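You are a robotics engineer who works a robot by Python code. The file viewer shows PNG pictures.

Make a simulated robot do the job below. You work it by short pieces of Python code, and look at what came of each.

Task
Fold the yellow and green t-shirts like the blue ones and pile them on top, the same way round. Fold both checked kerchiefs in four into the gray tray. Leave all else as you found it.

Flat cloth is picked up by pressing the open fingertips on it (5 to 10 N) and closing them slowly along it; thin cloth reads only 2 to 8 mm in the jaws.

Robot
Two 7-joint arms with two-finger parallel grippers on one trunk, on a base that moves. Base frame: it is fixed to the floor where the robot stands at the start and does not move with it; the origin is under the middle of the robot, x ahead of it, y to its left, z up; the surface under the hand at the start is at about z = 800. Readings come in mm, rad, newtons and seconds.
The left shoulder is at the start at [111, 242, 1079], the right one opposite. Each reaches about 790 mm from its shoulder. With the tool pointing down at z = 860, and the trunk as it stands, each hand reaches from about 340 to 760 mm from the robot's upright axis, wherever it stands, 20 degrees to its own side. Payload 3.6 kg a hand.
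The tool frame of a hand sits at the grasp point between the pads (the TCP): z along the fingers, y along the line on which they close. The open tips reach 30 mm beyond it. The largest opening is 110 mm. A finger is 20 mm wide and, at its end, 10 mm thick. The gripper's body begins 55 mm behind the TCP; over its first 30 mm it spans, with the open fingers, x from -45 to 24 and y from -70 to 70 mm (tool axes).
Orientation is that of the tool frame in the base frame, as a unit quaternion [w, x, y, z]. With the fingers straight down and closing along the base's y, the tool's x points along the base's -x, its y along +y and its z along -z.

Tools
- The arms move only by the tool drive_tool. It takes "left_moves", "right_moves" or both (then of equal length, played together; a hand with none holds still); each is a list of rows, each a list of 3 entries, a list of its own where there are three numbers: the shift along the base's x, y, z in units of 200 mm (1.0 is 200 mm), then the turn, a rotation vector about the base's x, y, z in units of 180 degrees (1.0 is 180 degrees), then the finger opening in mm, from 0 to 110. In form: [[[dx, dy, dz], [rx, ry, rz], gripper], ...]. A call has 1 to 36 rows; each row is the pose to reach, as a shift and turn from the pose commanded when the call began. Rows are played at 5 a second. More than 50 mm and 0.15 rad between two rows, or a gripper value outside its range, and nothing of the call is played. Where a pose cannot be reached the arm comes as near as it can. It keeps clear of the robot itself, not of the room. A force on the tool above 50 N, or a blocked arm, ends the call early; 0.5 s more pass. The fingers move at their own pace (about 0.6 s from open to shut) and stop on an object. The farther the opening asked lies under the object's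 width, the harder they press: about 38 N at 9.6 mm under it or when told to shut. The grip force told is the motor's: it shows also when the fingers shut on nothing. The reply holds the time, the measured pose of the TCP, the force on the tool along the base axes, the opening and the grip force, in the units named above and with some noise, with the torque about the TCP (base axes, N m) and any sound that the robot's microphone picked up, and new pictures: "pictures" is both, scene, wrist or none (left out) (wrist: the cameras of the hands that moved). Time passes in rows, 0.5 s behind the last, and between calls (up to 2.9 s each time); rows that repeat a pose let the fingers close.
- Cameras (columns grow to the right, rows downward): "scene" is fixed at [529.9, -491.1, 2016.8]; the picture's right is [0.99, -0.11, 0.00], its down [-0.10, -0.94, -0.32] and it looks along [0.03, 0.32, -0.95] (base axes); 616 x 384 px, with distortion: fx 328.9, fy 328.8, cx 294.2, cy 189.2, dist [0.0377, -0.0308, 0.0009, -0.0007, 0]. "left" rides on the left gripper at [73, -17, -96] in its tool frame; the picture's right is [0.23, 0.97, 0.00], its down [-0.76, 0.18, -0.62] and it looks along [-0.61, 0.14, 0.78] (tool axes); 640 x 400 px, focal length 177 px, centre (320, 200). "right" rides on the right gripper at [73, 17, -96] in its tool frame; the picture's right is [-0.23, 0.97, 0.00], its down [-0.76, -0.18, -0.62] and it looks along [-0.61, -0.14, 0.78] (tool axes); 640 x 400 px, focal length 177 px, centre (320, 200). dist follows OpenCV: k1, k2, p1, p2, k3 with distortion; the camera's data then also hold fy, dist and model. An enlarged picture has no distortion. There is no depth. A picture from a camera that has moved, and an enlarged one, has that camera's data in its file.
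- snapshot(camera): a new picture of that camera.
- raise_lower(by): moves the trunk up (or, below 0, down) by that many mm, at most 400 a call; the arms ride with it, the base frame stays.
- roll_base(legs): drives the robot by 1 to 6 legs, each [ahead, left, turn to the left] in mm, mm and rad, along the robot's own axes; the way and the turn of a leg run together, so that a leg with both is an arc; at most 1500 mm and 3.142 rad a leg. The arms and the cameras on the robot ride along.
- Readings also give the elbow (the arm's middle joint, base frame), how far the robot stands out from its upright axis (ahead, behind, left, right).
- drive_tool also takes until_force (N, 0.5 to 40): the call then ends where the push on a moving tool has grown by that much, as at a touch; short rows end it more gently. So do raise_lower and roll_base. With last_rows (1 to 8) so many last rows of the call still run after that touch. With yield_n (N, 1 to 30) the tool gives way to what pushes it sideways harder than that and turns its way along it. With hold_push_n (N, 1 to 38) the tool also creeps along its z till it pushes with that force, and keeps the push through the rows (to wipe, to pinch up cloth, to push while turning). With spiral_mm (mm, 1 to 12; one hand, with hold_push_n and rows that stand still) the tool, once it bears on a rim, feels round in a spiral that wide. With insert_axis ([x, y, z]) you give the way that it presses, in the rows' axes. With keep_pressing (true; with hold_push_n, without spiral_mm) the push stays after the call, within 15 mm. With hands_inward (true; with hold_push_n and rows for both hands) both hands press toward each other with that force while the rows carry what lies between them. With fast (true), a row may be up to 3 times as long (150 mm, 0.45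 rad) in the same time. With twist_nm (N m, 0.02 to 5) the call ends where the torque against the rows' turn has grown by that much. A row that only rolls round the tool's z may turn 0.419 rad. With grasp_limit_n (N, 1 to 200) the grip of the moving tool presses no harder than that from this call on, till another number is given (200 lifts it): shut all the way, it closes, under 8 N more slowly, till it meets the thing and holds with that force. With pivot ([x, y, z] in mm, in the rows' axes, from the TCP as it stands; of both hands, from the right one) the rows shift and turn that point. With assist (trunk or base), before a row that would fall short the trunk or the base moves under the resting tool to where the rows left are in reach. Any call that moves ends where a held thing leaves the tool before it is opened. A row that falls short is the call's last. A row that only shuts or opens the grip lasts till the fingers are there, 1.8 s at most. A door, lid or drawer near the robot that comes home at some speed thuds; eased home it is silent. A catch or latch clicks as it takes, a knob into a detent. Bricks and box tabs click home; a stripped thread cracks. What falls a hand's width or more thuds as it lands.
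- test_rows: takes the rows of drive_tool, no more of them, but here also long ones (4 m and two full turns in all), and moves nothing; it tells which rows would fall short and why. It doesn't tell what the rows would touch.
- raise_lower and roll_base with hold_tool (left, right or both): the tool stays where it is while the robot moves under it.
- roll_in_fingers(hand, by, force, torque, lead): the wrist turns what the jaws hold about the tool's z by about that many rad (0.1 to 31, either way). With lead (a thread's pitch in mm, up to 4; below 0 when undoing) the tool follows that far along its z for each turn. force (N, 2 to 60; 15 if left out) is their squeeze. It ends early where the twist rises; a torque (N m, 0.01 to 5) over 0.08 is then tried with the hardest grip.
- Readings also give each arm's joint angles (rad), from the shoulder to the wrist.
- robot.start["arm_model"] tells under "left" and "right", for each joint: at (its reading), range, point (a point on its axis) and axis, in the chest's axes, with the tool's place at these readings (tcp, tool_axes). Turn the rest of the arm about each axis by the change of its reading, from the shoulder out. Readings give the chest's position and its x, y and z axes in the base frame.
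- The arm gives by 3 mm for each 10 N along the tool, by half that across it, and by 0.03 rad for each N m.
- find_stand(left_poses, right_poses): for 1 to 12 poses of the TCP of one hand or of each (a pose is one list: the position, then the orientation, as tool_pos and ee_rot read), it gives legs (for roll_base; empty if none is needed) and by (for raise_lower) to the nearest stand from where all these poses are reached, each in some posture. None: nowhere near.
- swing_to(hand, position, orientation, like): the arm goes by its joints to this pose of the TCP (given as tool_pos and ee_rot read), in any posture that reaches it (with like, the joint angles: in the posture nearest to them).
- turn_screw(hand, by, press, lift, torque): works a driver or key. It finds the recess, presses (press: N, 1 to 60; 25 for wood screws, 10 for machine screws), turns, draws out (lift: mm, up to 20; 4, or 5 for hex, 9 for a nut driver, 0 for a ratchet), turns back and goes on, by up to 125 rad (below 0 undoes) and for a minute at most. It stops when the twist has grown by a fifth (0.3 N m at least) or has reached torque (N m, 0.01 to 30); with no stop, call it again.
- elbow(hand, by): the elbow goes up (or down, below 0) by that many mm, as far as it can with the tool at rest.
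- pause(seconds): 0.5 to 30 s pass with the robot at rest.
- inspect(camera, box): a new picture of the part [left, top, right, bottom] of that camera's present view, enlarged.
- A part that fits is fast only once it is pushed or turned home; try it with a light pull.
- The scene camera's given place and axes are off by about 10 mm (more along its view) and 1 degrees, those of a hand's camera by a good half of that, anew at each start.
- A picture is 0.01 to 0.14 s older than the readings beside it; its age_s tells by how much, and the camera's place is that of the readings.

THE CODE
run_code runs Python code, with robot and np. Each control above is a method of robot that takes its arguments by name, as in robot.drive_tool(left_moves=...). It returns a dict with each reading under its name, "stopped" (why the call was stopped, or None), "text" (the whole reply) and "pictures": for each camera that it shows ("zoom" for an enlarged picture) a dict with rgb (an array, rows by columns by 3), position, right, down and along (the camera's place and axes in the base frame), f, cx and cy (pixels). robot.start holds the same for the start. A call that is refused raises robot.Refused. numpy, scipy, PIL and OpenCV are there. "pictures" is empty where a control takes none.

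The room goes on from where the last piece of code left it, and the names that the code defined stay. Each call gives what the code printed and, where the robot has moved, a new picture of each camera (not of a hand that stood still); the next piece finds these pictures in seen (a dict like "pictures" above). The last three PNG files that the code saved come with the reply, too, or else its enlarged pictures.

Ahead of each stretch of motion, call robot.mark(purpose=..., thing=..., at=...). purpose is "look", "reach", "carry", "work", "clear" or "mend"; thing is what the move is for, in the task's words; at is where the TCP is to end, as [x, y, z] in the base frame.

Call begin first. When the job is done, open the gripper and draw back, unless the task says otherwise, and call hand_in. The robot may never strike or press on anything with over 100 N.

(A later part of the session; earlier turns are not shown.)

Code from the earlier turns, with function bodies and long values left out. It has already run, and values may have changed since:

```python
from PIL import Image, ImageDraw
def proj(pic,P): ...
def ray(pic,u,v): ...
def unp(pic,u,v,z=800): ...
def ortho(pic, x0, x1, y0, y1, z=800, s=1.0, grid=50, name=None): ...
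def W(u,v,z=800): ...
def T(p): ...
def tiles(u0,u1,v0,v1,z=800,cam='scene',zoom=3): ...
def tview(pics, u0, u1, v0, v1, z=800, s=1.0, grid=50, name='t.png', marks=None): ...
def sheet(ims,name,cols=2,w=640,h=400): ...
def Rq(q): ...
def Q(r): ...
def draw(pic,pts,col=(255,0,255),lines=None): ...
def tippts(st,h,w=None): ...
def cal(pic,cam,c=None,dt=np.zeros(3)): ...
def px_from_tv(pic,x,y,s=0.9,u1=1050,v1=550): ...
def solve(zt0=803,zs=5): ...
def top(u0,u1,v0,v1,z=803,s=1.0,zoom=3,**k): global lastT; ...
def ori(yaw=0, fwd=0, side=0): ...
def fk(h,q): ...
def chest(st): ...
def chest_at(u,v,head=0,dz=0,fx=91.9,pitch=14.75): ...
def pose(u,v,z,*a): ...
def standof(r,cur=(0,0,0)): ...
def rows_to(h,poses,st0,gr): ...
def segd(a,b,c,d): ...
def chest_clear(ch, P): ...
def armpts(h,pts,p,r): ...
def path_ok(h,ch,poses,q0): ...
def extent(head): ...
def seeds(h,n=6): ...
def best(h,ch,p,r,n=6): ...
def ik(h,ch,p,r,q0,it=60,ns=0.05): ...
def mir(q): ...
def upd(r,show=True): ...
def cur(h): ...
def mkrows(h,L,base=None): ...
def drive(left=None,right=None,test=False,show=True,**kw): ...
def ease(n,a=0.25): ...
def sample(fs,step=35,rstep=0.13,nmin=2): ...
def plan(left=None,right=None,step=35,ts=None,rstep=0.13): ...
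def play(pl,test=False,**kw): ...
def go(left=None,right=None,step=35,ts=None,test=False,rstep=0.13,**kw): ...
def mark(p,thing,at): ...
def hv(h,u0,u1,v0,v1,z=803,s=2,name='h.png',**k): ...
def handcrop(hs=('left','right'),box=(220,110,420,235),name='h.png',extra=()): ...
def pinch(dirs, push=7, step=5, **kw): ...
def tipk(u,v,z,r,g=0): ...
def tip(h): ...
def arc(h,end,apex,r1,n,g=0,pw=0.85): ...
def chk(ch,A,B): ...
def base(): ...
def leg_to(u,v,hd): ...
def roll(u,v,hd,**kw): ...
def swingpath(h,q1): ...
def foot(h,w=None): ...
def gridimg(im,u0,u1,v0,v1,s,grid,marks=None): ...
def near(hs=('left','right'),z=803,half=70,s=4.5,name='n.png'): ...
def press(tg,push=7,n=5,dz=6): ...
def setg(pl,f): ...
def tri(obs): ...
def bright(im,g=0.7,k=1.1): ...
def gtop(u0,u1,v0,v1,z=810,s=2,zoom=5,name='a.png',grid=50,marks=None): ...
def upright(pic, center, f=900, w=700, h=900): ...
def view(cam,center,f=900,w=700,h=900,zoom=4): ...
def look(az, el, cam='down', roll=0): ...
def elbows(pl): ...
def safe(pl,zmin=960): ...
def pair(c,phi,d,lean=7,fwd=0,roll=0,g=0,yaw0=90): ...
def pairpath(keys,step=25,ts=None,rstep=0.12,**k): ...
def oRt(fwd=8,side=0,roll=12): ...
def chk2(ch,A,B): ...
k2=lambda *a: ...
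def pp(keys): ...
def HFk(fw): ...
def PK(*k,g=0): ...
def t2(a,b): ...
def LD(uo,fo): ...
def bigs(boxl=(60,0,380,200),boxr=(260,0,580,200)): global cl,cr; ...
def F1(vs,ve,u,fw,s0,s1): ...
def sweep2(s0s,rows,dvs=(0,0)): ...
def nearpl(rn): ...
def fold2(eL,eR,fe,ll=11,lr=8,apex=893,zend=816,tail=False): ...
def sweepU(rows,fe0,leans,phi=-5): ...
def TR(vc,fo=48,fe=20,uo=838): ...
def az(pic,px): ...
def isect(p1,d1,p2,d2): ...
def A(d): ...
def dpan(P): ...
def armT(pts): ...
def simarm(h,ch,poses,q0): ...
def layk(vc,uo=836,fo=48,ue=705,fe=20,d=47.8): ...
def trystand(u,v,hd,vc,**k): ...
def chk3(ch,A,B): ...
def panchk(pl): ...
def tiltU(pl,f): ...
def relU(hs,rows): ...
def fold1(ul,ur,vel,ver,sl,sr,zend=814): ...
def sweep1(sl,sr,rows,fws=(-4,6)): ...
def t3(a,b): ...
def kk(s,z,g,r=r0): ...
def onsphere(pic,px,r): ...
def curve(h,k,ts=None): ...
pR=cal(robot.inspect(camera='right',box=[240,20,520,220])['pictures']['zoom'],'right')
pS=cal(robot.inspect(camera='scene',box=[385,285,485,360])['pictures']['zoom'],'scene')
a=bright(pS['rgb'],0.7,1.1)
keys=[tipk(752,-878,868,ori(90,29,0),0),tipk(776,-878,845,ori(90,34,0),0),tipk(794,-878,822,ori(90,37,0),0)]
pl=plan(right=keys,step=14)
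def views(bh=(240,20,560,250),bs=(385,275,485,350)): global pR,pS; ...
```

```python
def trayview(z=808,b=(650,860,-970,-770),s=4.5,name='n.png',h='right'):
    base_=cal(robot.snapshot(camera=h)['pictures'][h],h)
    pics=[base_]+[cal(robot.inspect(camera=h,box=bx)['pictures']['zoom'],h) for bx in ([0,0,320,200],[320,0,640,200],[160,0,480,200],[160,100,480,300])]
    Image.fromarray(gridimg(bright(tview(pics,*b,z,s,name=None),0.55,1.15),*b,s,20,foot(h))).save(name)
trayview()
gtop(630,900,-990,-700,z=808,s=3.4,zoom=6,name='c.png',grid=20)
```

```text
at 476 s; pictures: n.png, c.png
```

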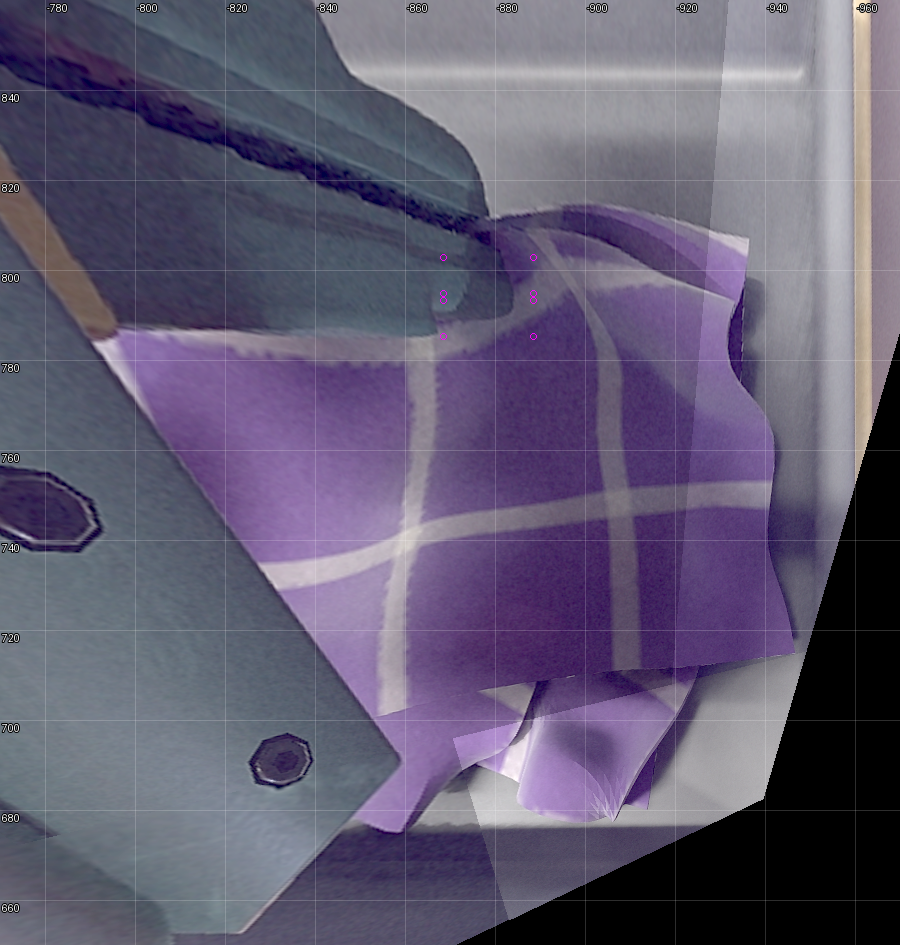

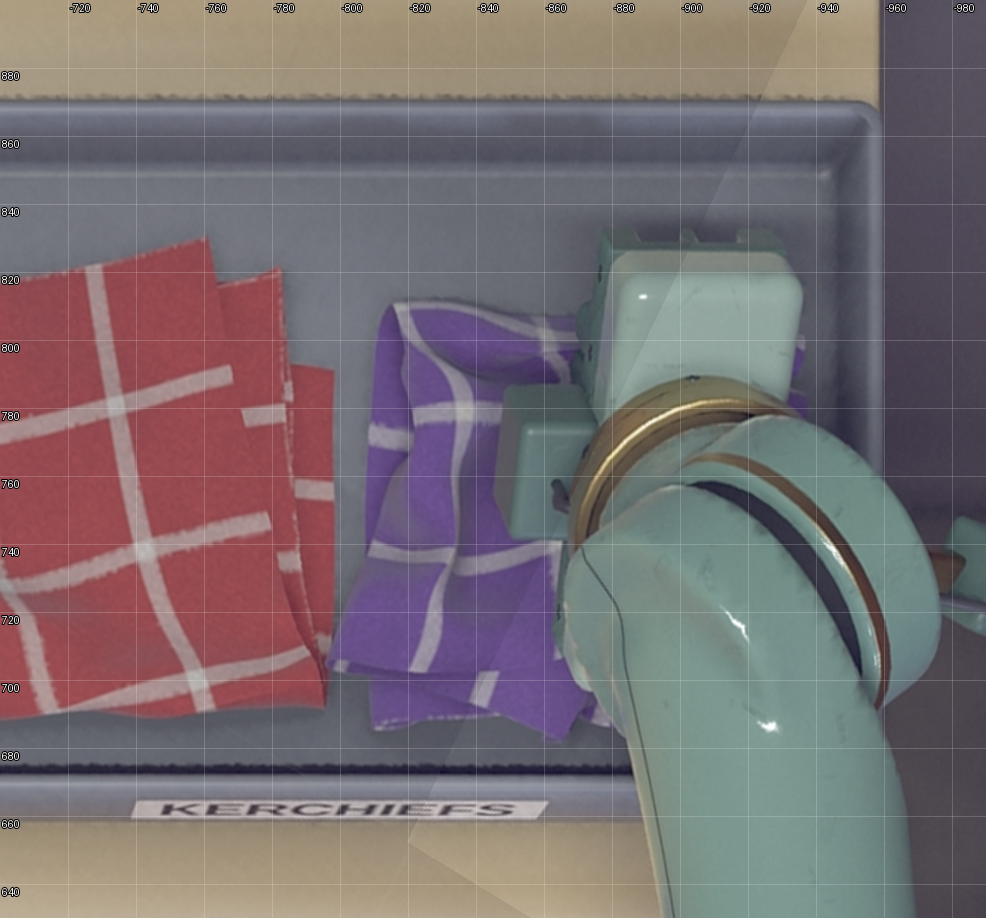

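```python
rows=[tipk(798,-878,822,ori(90,39,0),0),tipk(803,-878,822,ori(90,41,0),0),tipk(804,-878,823,ori(90,41.5,0),14),tipk(807,-878,826,ori(90,43,0),18),tipk(812,-878,831,ori(90,44,0),20),tipk(818,-878,838,ori(90,46,0),20),tipk(823,-878,847,ori(90,47,0),20),tipk(823,-878,860,ori(90,47,0),20),tipk(815,-878,876,ori(90,45,0),20)]
pl={'right':rows}
print(safe(pl,915),panchk(pl))
```

```text
test: every row is in reach
right lowest elbow [ 369. -901.  999.] end q [ 1.58  0.17 -1.04  0.67  1.15 -1.05 -1.05]
panel 151
True True
at 476 s; pictures: scene
```

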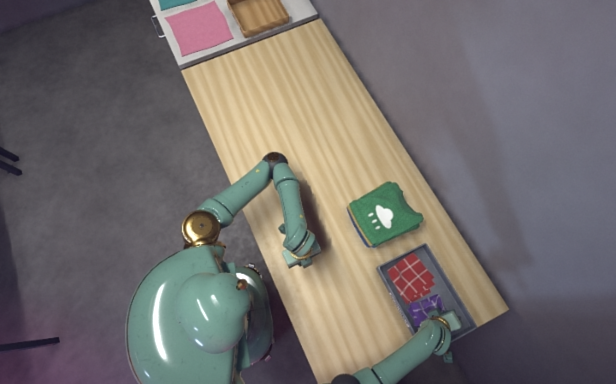

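```python
mark('clear','purple kerchief',rows[-1][0])
drive(right=rows)
views()
trayview()
```

```text
l [ 429.8 -524.8  919.3] F [0.3 0.2 0.1] open 19.5 g 0.0 q [ 1.53  0.7  -1.15  2.35  2.26 -2.14  1.  ]
r [ 793.4 -877.9  897.4] F [0.1 0.1 0.2] open 18.2 g 0.0 q [ 1.57  0.18 -1.03  0.7   1.14 -1.06 -1.04]
["right joints allow a turn about the tool's z of: [4.189, -1.92]", 'stops so far: 2']
at 478 s; pictures: scene, right, h.png, s.png, n.png
```

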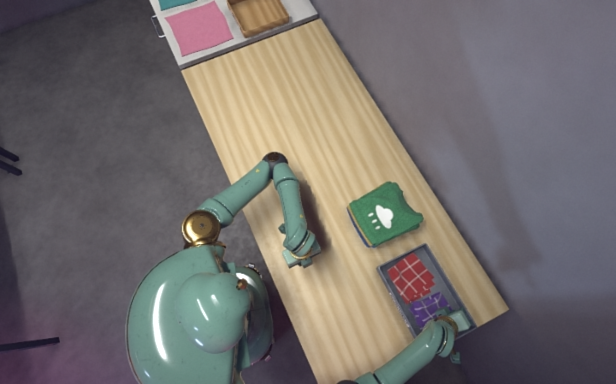

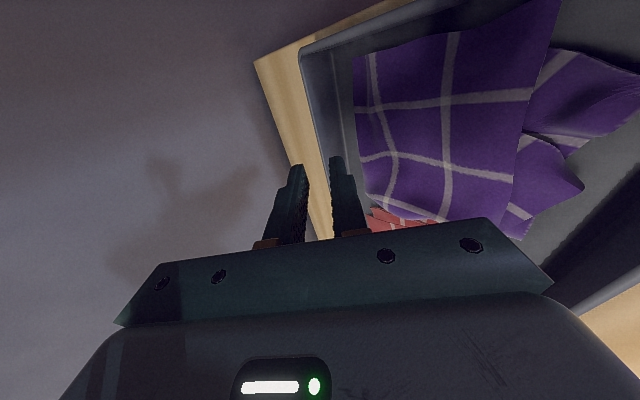

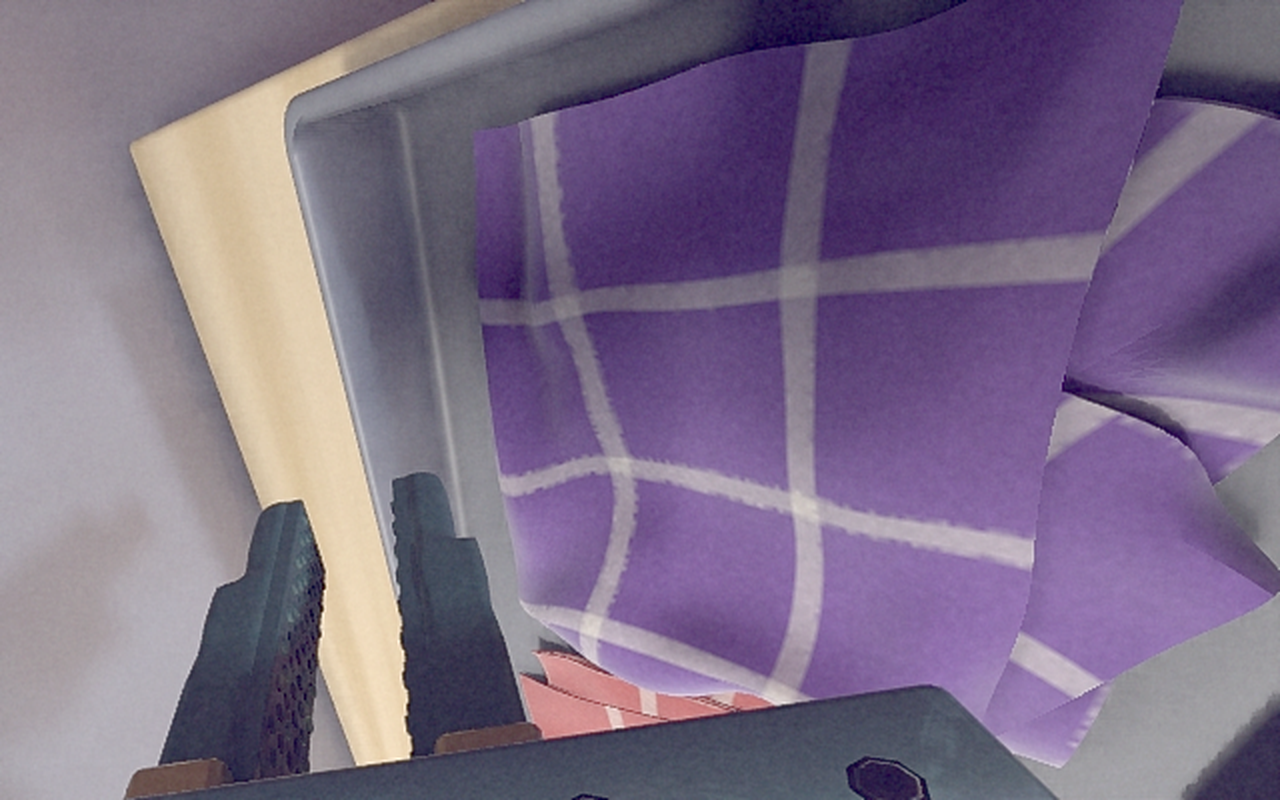

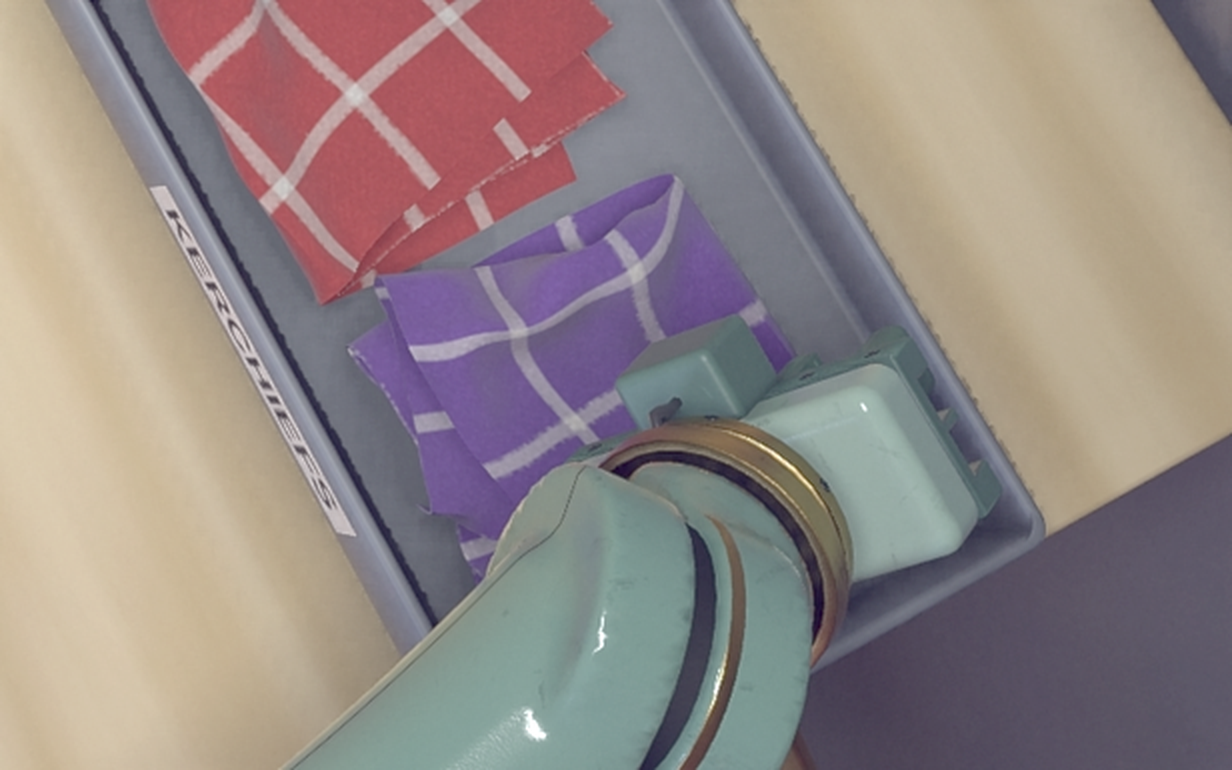

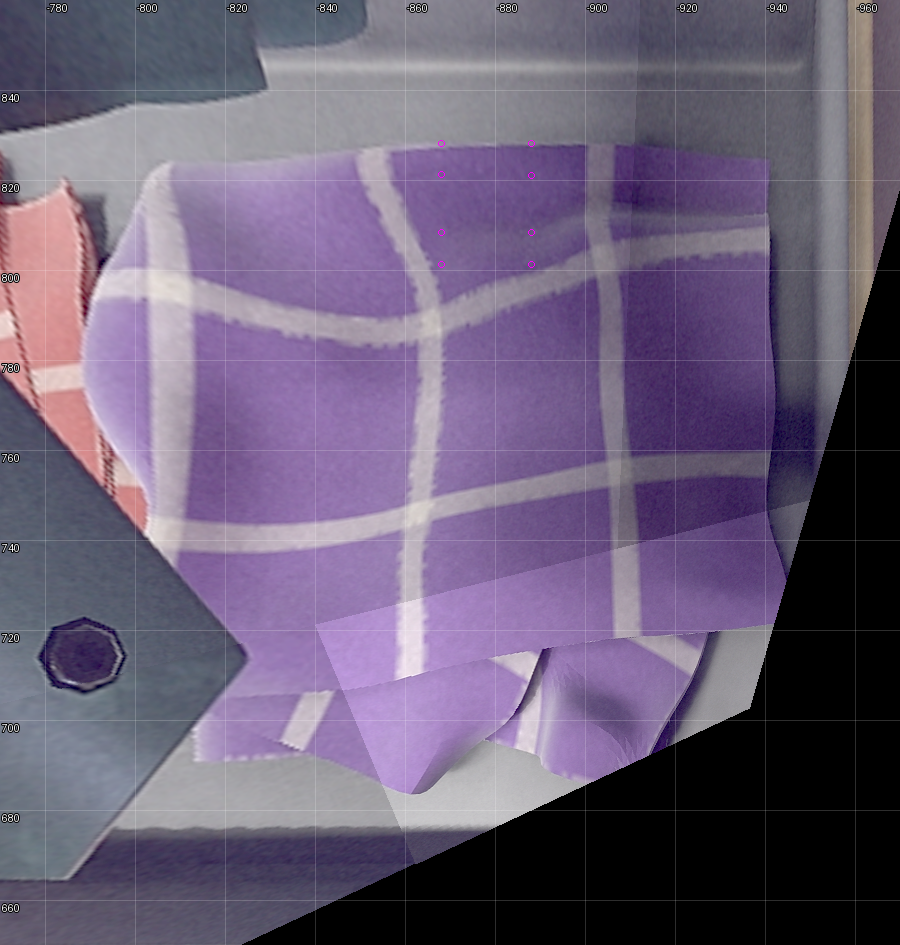

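```python
for f in (10,15,20):
    keys=[tipk(765,-872,885,ori(55,35,0),24),tipk(712,-866,868,ori(12,f+5,0),28),tipk(696,-864,845,ori(0,f,0),30),tipk(694,-864,808,ori(0,f,0),30),tipk(700,-912,815,ori(0,f+2,0),30)]
    pl=plan(right=keys,step=30)
    print(f,len(pl['right']),safe(pl,915),panchk(pl))
```

```text
test: every row is in reach
right lowest elbow [ 368. -902. 1000.] end q [ 1.54  0.2  -0.88  0.68  1.44 -1.81  0.66]
panel 134
10 18 True True
test: every row is in reach
right lowest elbow [ 354. -925.  982.] end q [ 1.46  0.28 -0.87  0.88  1.41 -1.77  0.72]
panel 121
15 18 True True
test: every row is in reach
right lowest elbow [ 342. -939.  967.] end q [ 1.4   0.35 -0.86  1.03  1.36 -1.7   0.75]
panel 114
20 17 True True
at 478 s; pictures: scene
```

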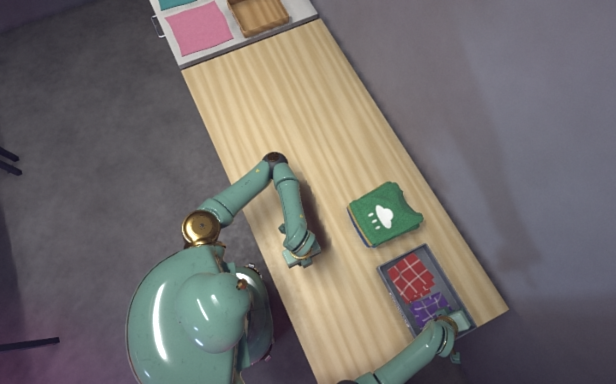

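```python
picA=cal(robot.inspect(camera='right',box=[440,40,640,240])['pictures']['zoom'],'right')
keys=[tipk(765,-872,882,ori(55,33,0),24),tipk(712,-866,866,ori(12,15,0),28),tipk(696,-864,845,ori(0,10,0),30)]
pl=plan(right=keys,step=30)
mark('mend','purple kerchief',pl['right'][-1][0])
play(pl)
picB=cal(robot.inspect(camera='right',box=[200,50,440,200])['pictures']['zoom'],'right')
def big(p,name,g=0.6,k=1.2):
    a=bright(p['rgb'],g,k); Image.fromarray(a).resize((a.shape[1]*2,a.shape[0]*2),Image.LANCZOS).save(name); print(name,a.shape)
big(picA,'a.png'); big(picB,'b.png')
trayview(b=(650,850,-970,-770))
```

```text
l [ 429.7 -524.8  919.5] F [0.3 0.3 0.3] open 19.5 g 0.1 q [ 1.53  0.7  -1.15  2.35  2.26 -2.14  1.  ]
r [ 691.2 -863.3  874.7] F [ 0.3 -0.2  0. ] open 30.2 g 0.1 q [ 1.58  0.15 -0.91  0.74  1.54 -1.96  0.85]
["right joints allow a turn about the tool's z of: [2.094, -3.84]", 'stops so far: 2']
a.png (400, 640, 3)
b.png (400, 640, 3)
at 482 s; pictures: scene, right, a.png, b.png, n.png
```

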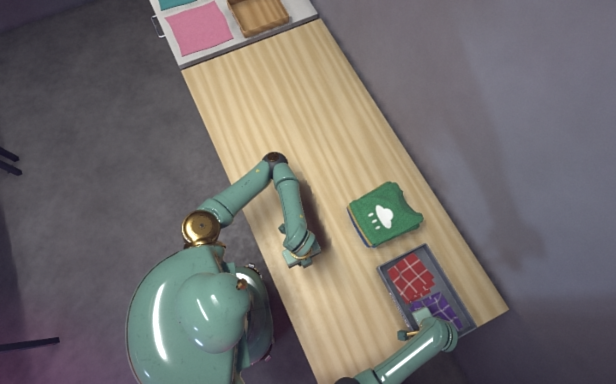

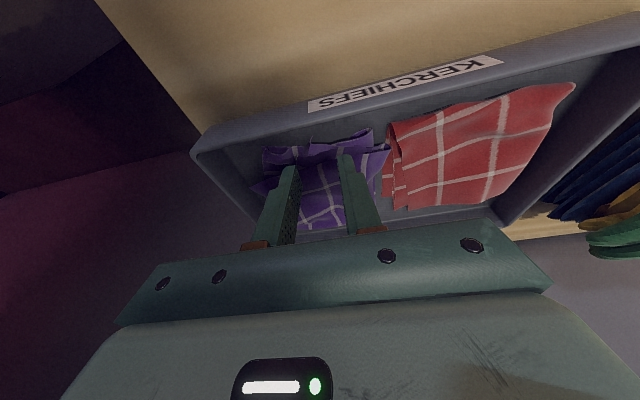

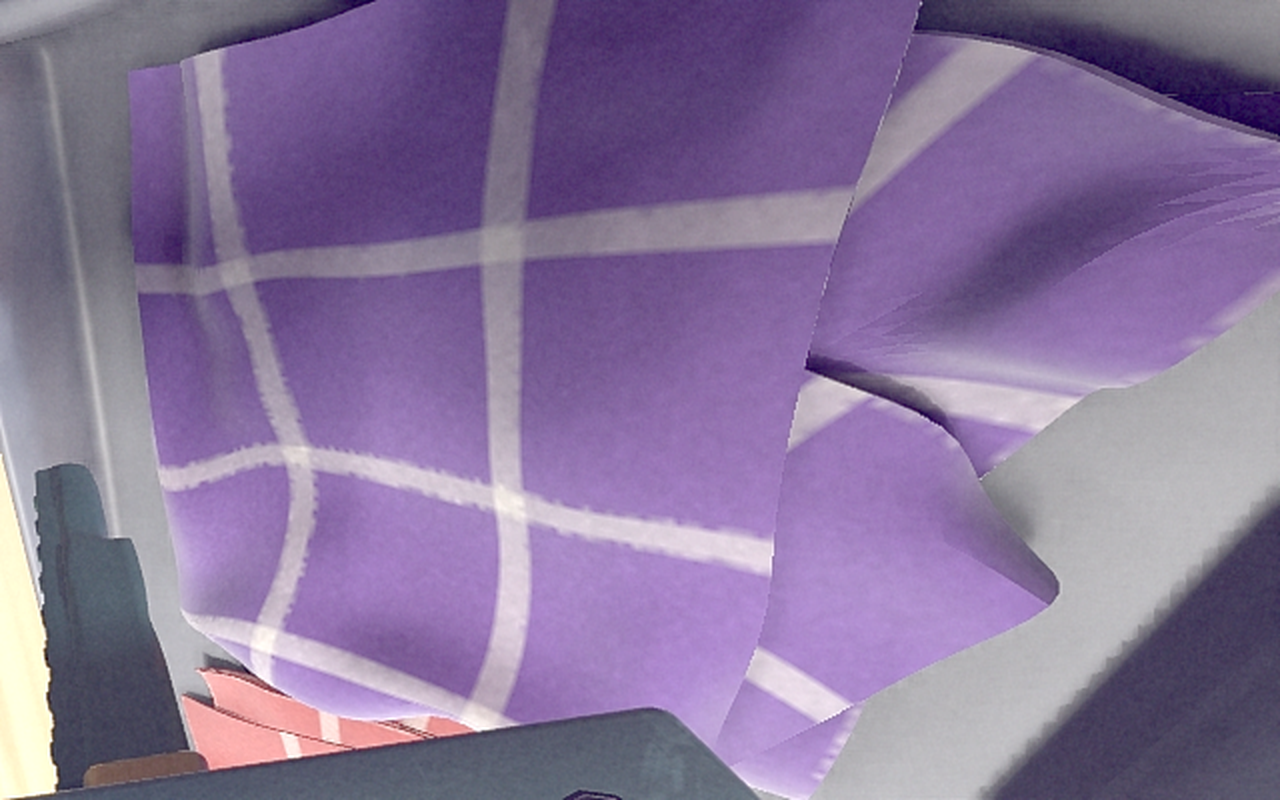

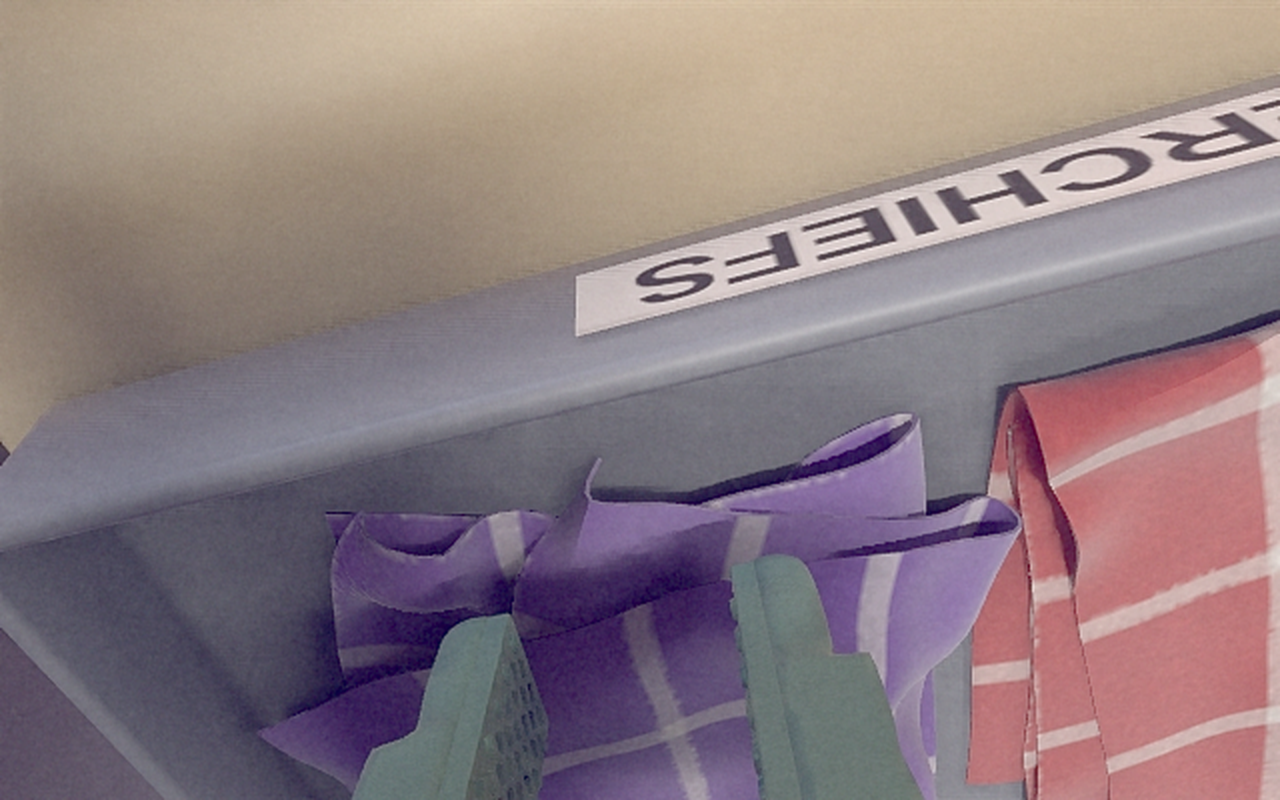

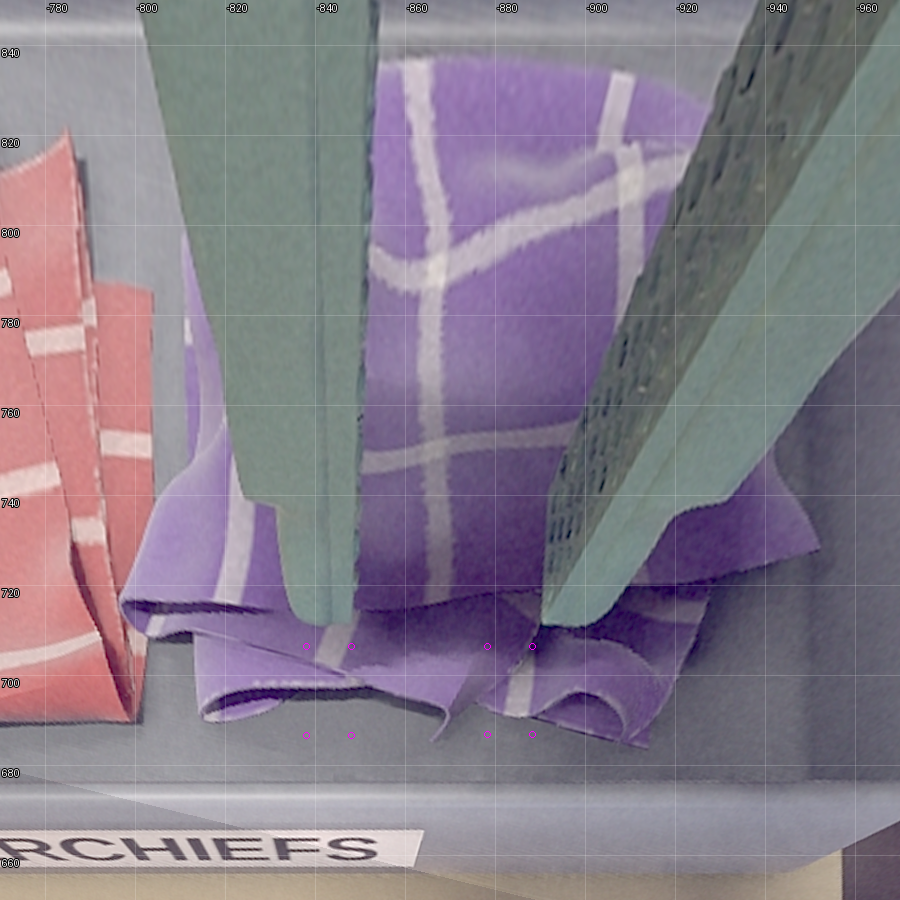

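```python
for n,a,b in [('2nd peak',(1057,595),(590,497)),('2nd stripe near edge',(828,715),(752,514)),('2nd edge under top',(808,368),(515,632)),('top stripe edge',(772,556),(637,605)),('3rd stripe',(1060,412),(505,512))]:
    print(n,tri([(picA,np.array(a)/2),(picB,np.array(b)/2)]))
picC=cal(robot.inspect(camera='right',box=[255,120,355,182])['pictures']['zoom'],'right'); big(picC,'b.png',0.5,1.3)
gtop(630,900,-990,-700,z=808,s=3.4,zoom=6,name='c.png',grid=20)
```

```text
2nd peak (array([ 686.048, -867.891,  817.446]), [array([-3.7,  1.2]), array([-1.6, -1. ])])
2nd stripe near edge (array([ 695.851, -842.513,  818.305]), [array([ 1.9, -0.7]), array([1.1, 0.9])])
2nd edge under top (array([ 715.635, -890.597,  808.768]), [array([-1.2,  0.7]), array([-0.5, -0.3])])
top stripe edge (array([ 710.263, -865.515,  815.519]), [array([-1. ,  0.5]), array([-0.6, -0.4])])
3rd stripe (array([ 692.92 , -885.047,  804.557]), [array([-2.2,  0.9]), array([-0.8, -0.5])])
b.png (400, 640, 3)
at 482 s; pictures: b.png, c.png
```

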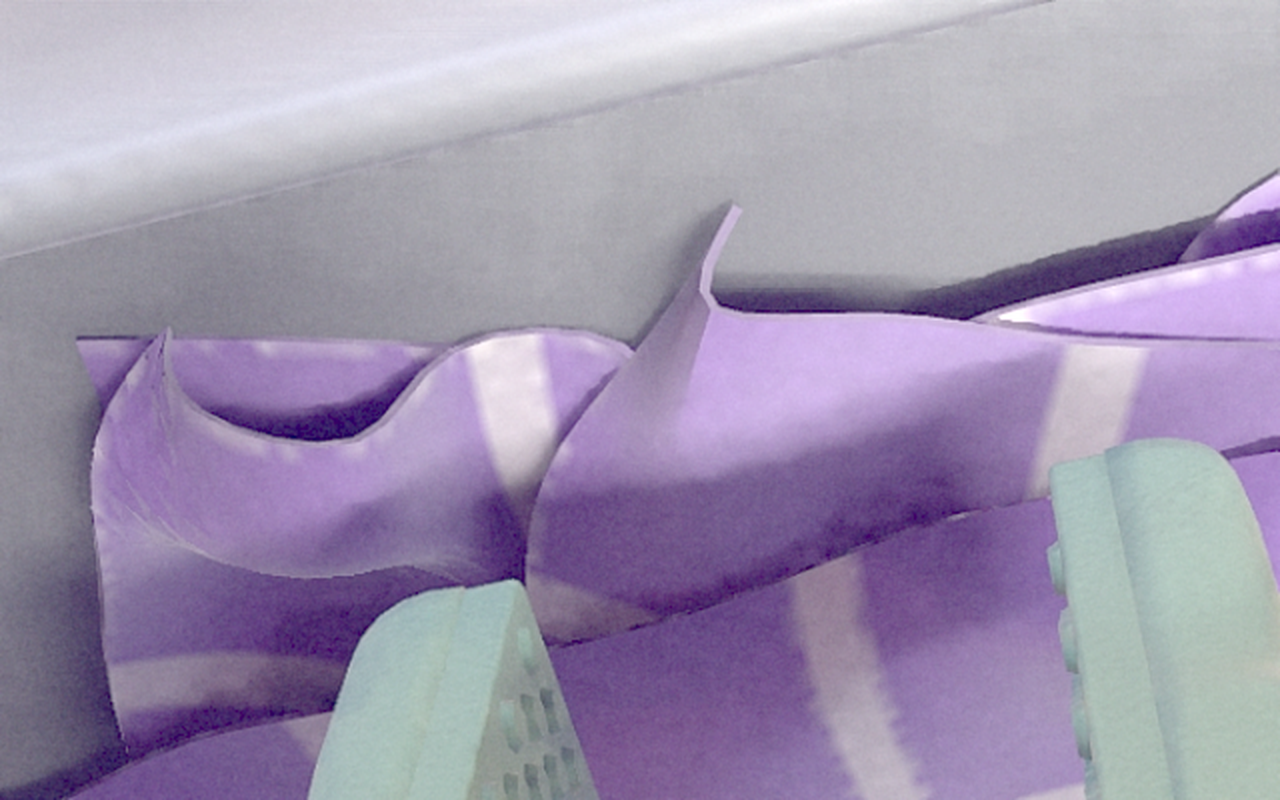

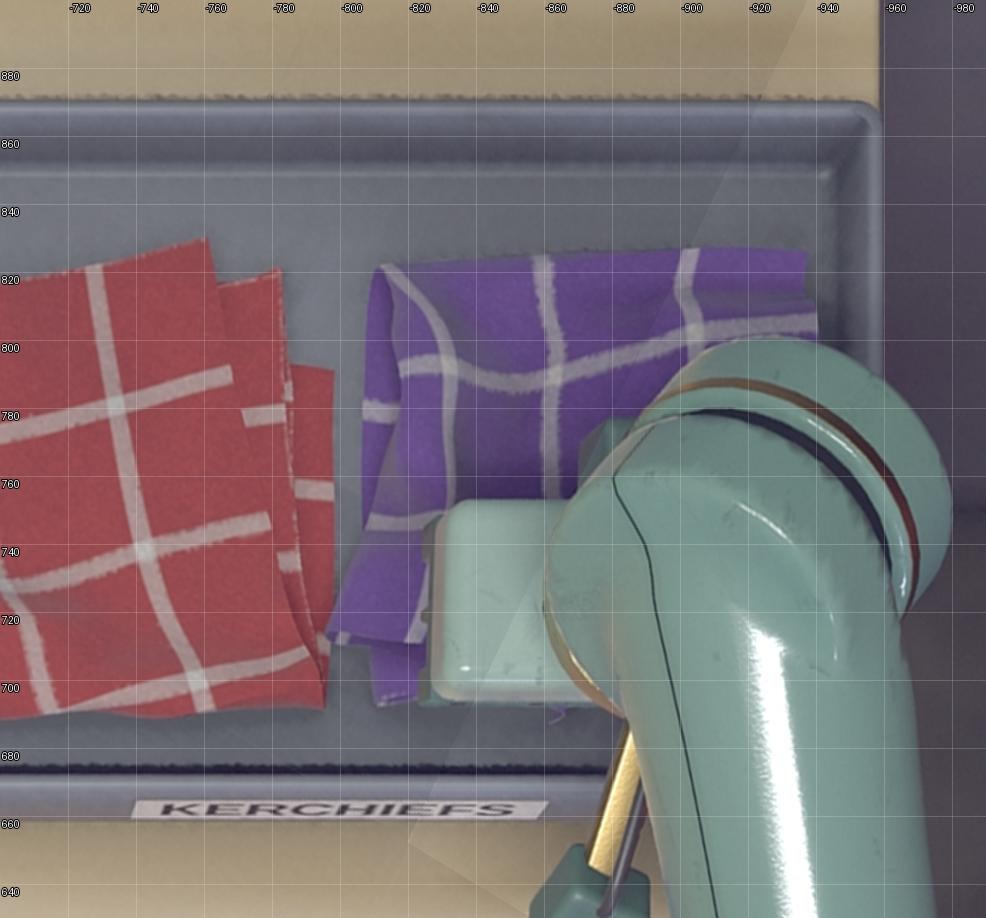

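```python
for f in (2,5,8):
    rows=[tipk(691,-868,832,ori(0,(10+f)/2,0),26),tipk(688,-870,818,ori(0,f,0),24),tipk(688,-870,804,ori(0,f,0),24),tipk(690,-885,820,ori(7,f+2,0),24),tipk(694,-898,822,ori(12,f+4,0),24),tipk(698,-910,820,ori(17,f+5,0),24)]
    pl={'right':rows}; print(f,safe(pl,915),panchk(pl))
```

```text
test: right hand would fall short: row 3 (row 3: the arm is stretched; short by 9.0 mm and 0.0 rad; another posture of the arm reaches the last pose; with assist the robot looks for a place from which the rows are in reach)
right lowest elbow [ 380. -885. 1030.] end q [ 1.66  0.07 -0.92  0.35  1.48 -1.79  0.24]
panel 160
2 False True
test: every row is in reach
right lowest elbow [ 371. -908. 1019.] end q [ 1.58  0.18 -0.92  0.61  1.49 -1.83  0.36]
panel 139
5 True True
test: every row is in reach
right lowest elbow [ 370. -901. 1004.] end q [ 1.53  0.24 -0.91  0.76  1.47 -1.82  0.41]
panel 128
8 True True
at 482 s; pictures: scene
```

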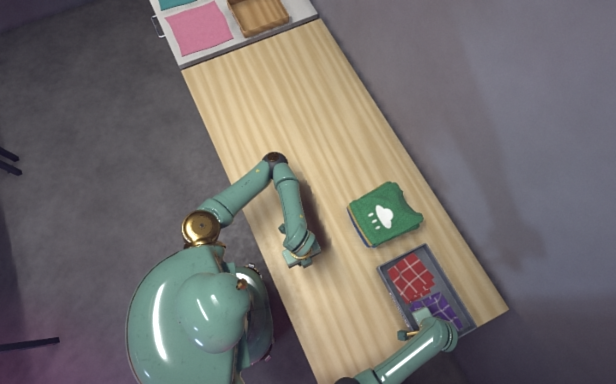

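```python
r6=ori(0,6,0)
rows=[tipk(691,-868,834,ori(0,8,0),26),tipk(687,-870,823,r6,24),tipk(686.5,-870,818,r6,24)]
mark('mend','purple kerchief',W(684,-870,835))
drive(right=rows)
picC=cal(robot.inspect(camera='right',box=[255,120,375,195])['pictures']['zoom'],'right'); big(picC,'b.png',0.5,1.3)
print(np.round(foot('right'),1))
```

```text
l [ 429.7 -524.9  919.5] F [0.1 0.2 0.1] open 19.5 g 0.0 q [ 1.53  0.7  -1.15  2.35  2.26 -2.14  1.  ]
r [ 682.9 -870.5  847.7] F [ 0.2 -0.2  0.1] open 24.2 g 0.0 q [ 1.57  0.12 -0.92  0.64  1.53 -1.95  0.79]
["right joints allow a turn about the tool's z of: [2.094, -3.665]", 'stops so far: 2']
b.png (400, 640, 3)
[[ 696.  -882.7  818.9]
 [ 696.  -892.7  818.9]
 [ 676.1 -882.7  816.8]
 [ 676.1 -892.7  816.9]
 [ 695.9 -858.5  818.9]
 [ 695.9 -848.5  818.9]
 [ 676.1 -858.5  816.8]
 [ 676.  -848.5  816.8]]
at 483 s; pictures: scene, right, b.png
```

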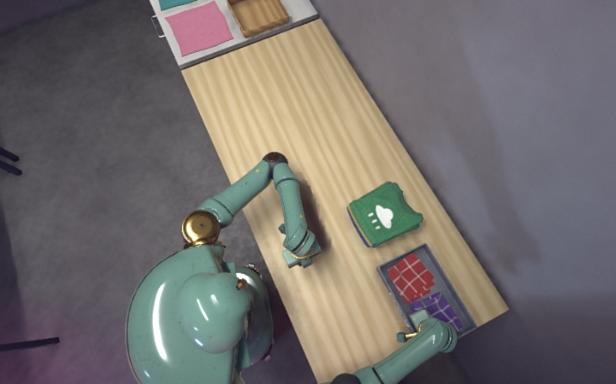

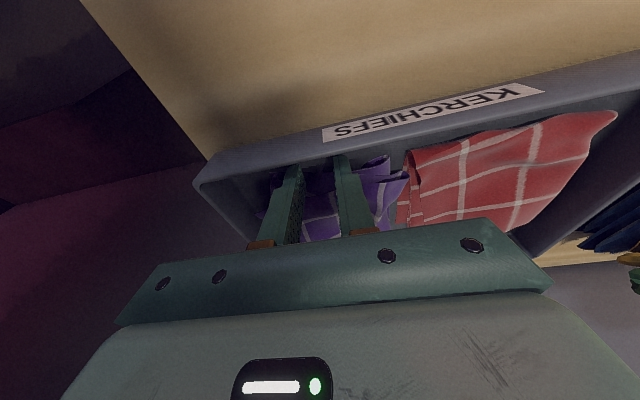

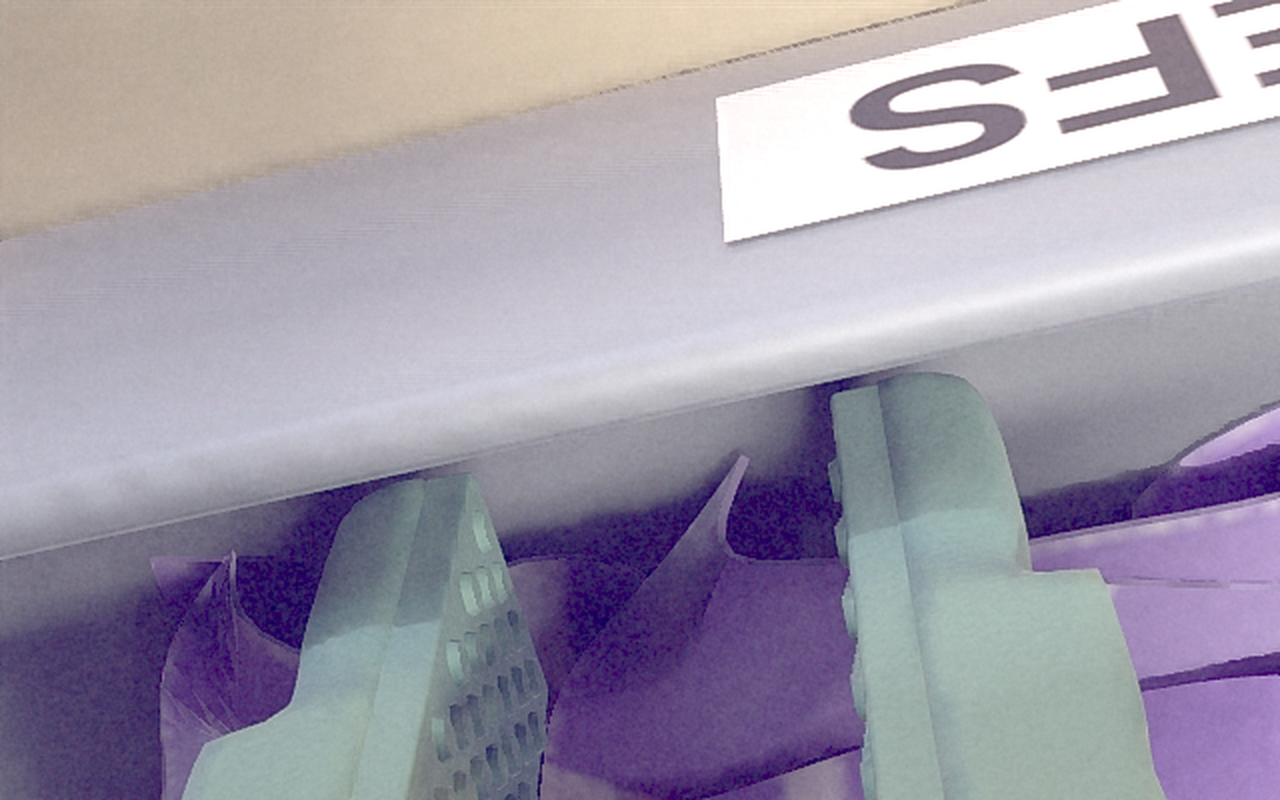

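```python
press({'right':(687.5,-870,803,r6)},push=3.5,n=4,dz=5)
t=tip('right'); print(t)
picC=cal(robot.inspect(camera='right',box=[255,120,375,195])['pictures']['zoom'],'right'); big(picC,'a.png',0.5,1.3)
rows=[tipk(t[0],t[1],t[2]+1.3,r6,g) for g in (19,14,9,4,0,0)]
drive(right=rows)
picC=cal(robot.inspect(camera='right',box=[255,120,375,195])['pictures']['zoom'],'right'); big(picC,'b.png',0.5,1.3)
```

```text
l [ 429.6 -524.7  919.5] F [0.2 0.2 0.1] open 19.5 g 0.0 q [ 1.53  0.7  -1.15  2.35  2.26 -2.14  1.  ]
r [ 685.3 -869.2  833.8] F [-0.1 -0.3  0.8] open 24.2 g 0.1 q [ 1.56  0.1  -0.92  0.58  1.5  -1.9   0.75]
["right joints allow a turn about the tool's z of: [2.269, -3.665]", 'stops so far: 2']
[ 688.377 -869.279  803.96 ]
a.png (400, 640, 3)
l [ 429.7 -524.8  919.4] F [0.1 0.2 0.1] open 19.5 g 0.1 q [ 1.53  0.7  -1.15  2.35  2.26 -2.14  1.  ]
r [ 685.6 -870.   835.1] F [0.1 0.1 0.1] open 1.5 g 38.2 q [ 1.57  0.09 -0.92  0.58  1.5  -1.9   0.74]
["right joints allow a turn about the tool's z of: [2.269, -3.665]", 'stops so far: 2']
b.png (400, 640, 3)
at 491 s; pictures: scene, right, a.png, b.png
```

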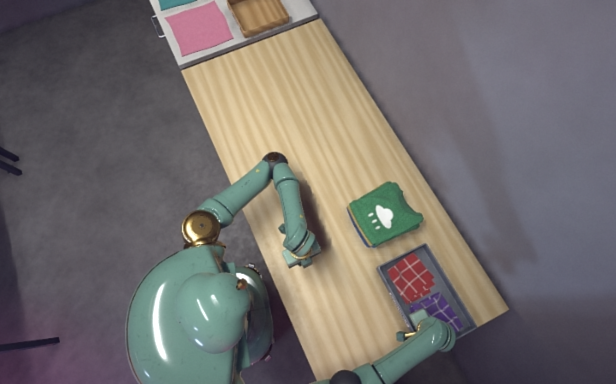

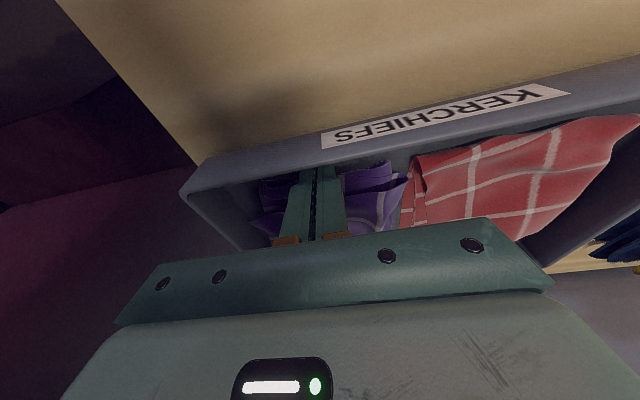

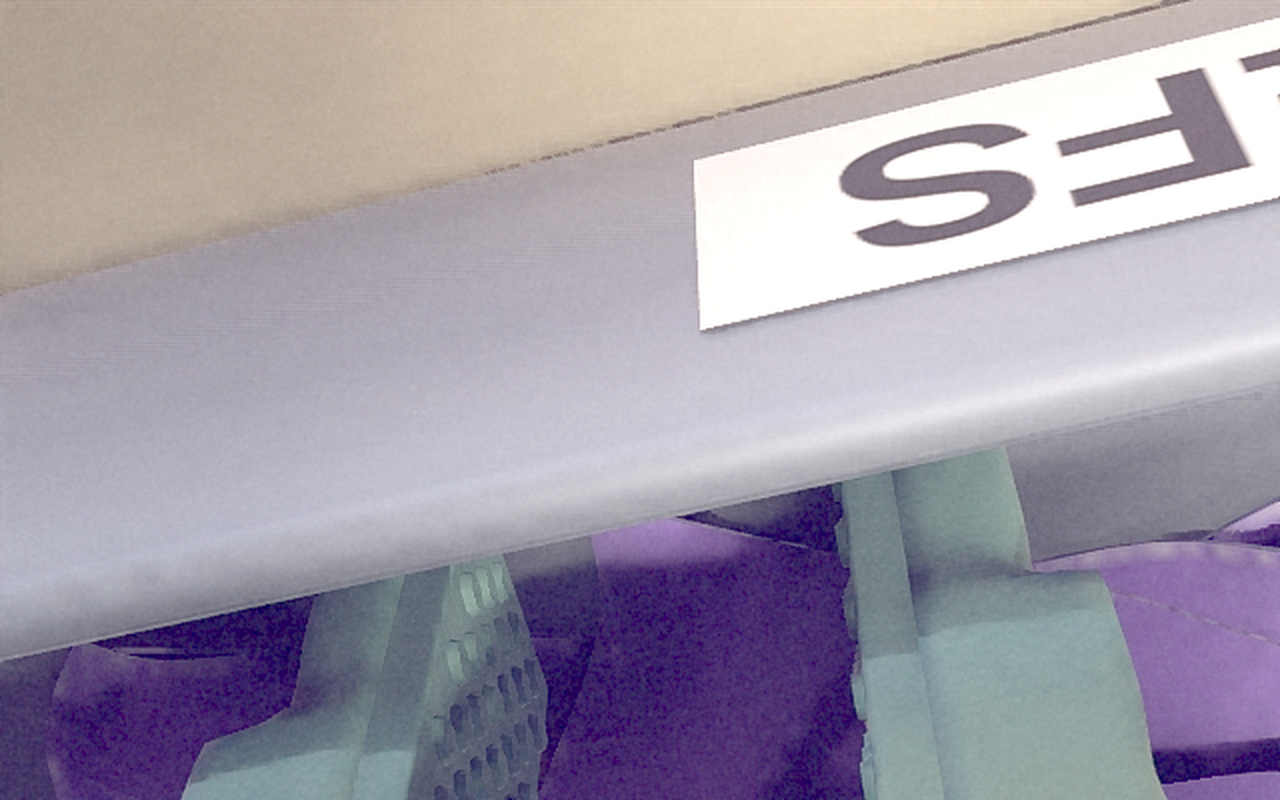

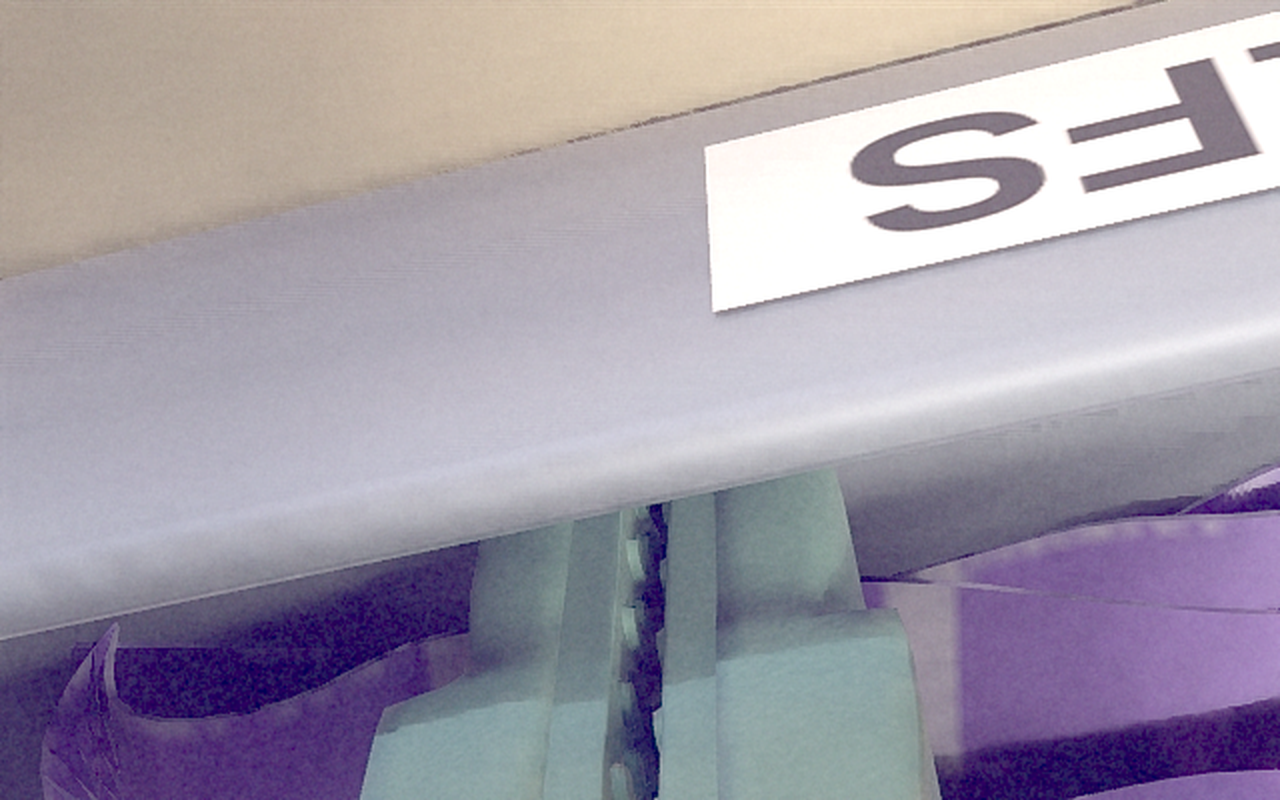

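```python
rows=[tipk(688.5,-871,812,ori(1,6,0),0),tipk(689.5,-876,819,ori(3,7,0),0),tipk(691.5,-885,821,ori(6,8,0),0)]
mark('mend','purple kerchief',W(694,-910,850))
drive(right=rows)
picC=cal(robot.inspect(camera='right',box=[230,110,430,235])['pictures']['zoom'],'right'); big(picC,'b.png',0.5,1.3)
gtop(630,900,-990,-700,z=808,s=3.4,zoom=6,name='c.png',grid=20)
```

```text
l [ 429.7 -524.7  919.4] F [0.3 0.1 0.2] open 19.5 g 0.0 q [ 1.53  0.7  -1.15  2.35  2.26 -2.14  1.  ]
r [ 686.9 -884.8  850.2] F [ 0.2 -0.3 -0.1] open 1.5 g 38.1 q [ 1.56  0.16 -0.9   0.67  1.51 -1.92  0.66]
["right joints allow a turn about the tool's z of: [2.269, -3.665]", 'stops so far: 2']
b.png (400, 640, 3)
at 492 s; pictures: scene, right, b.png, c.png
```

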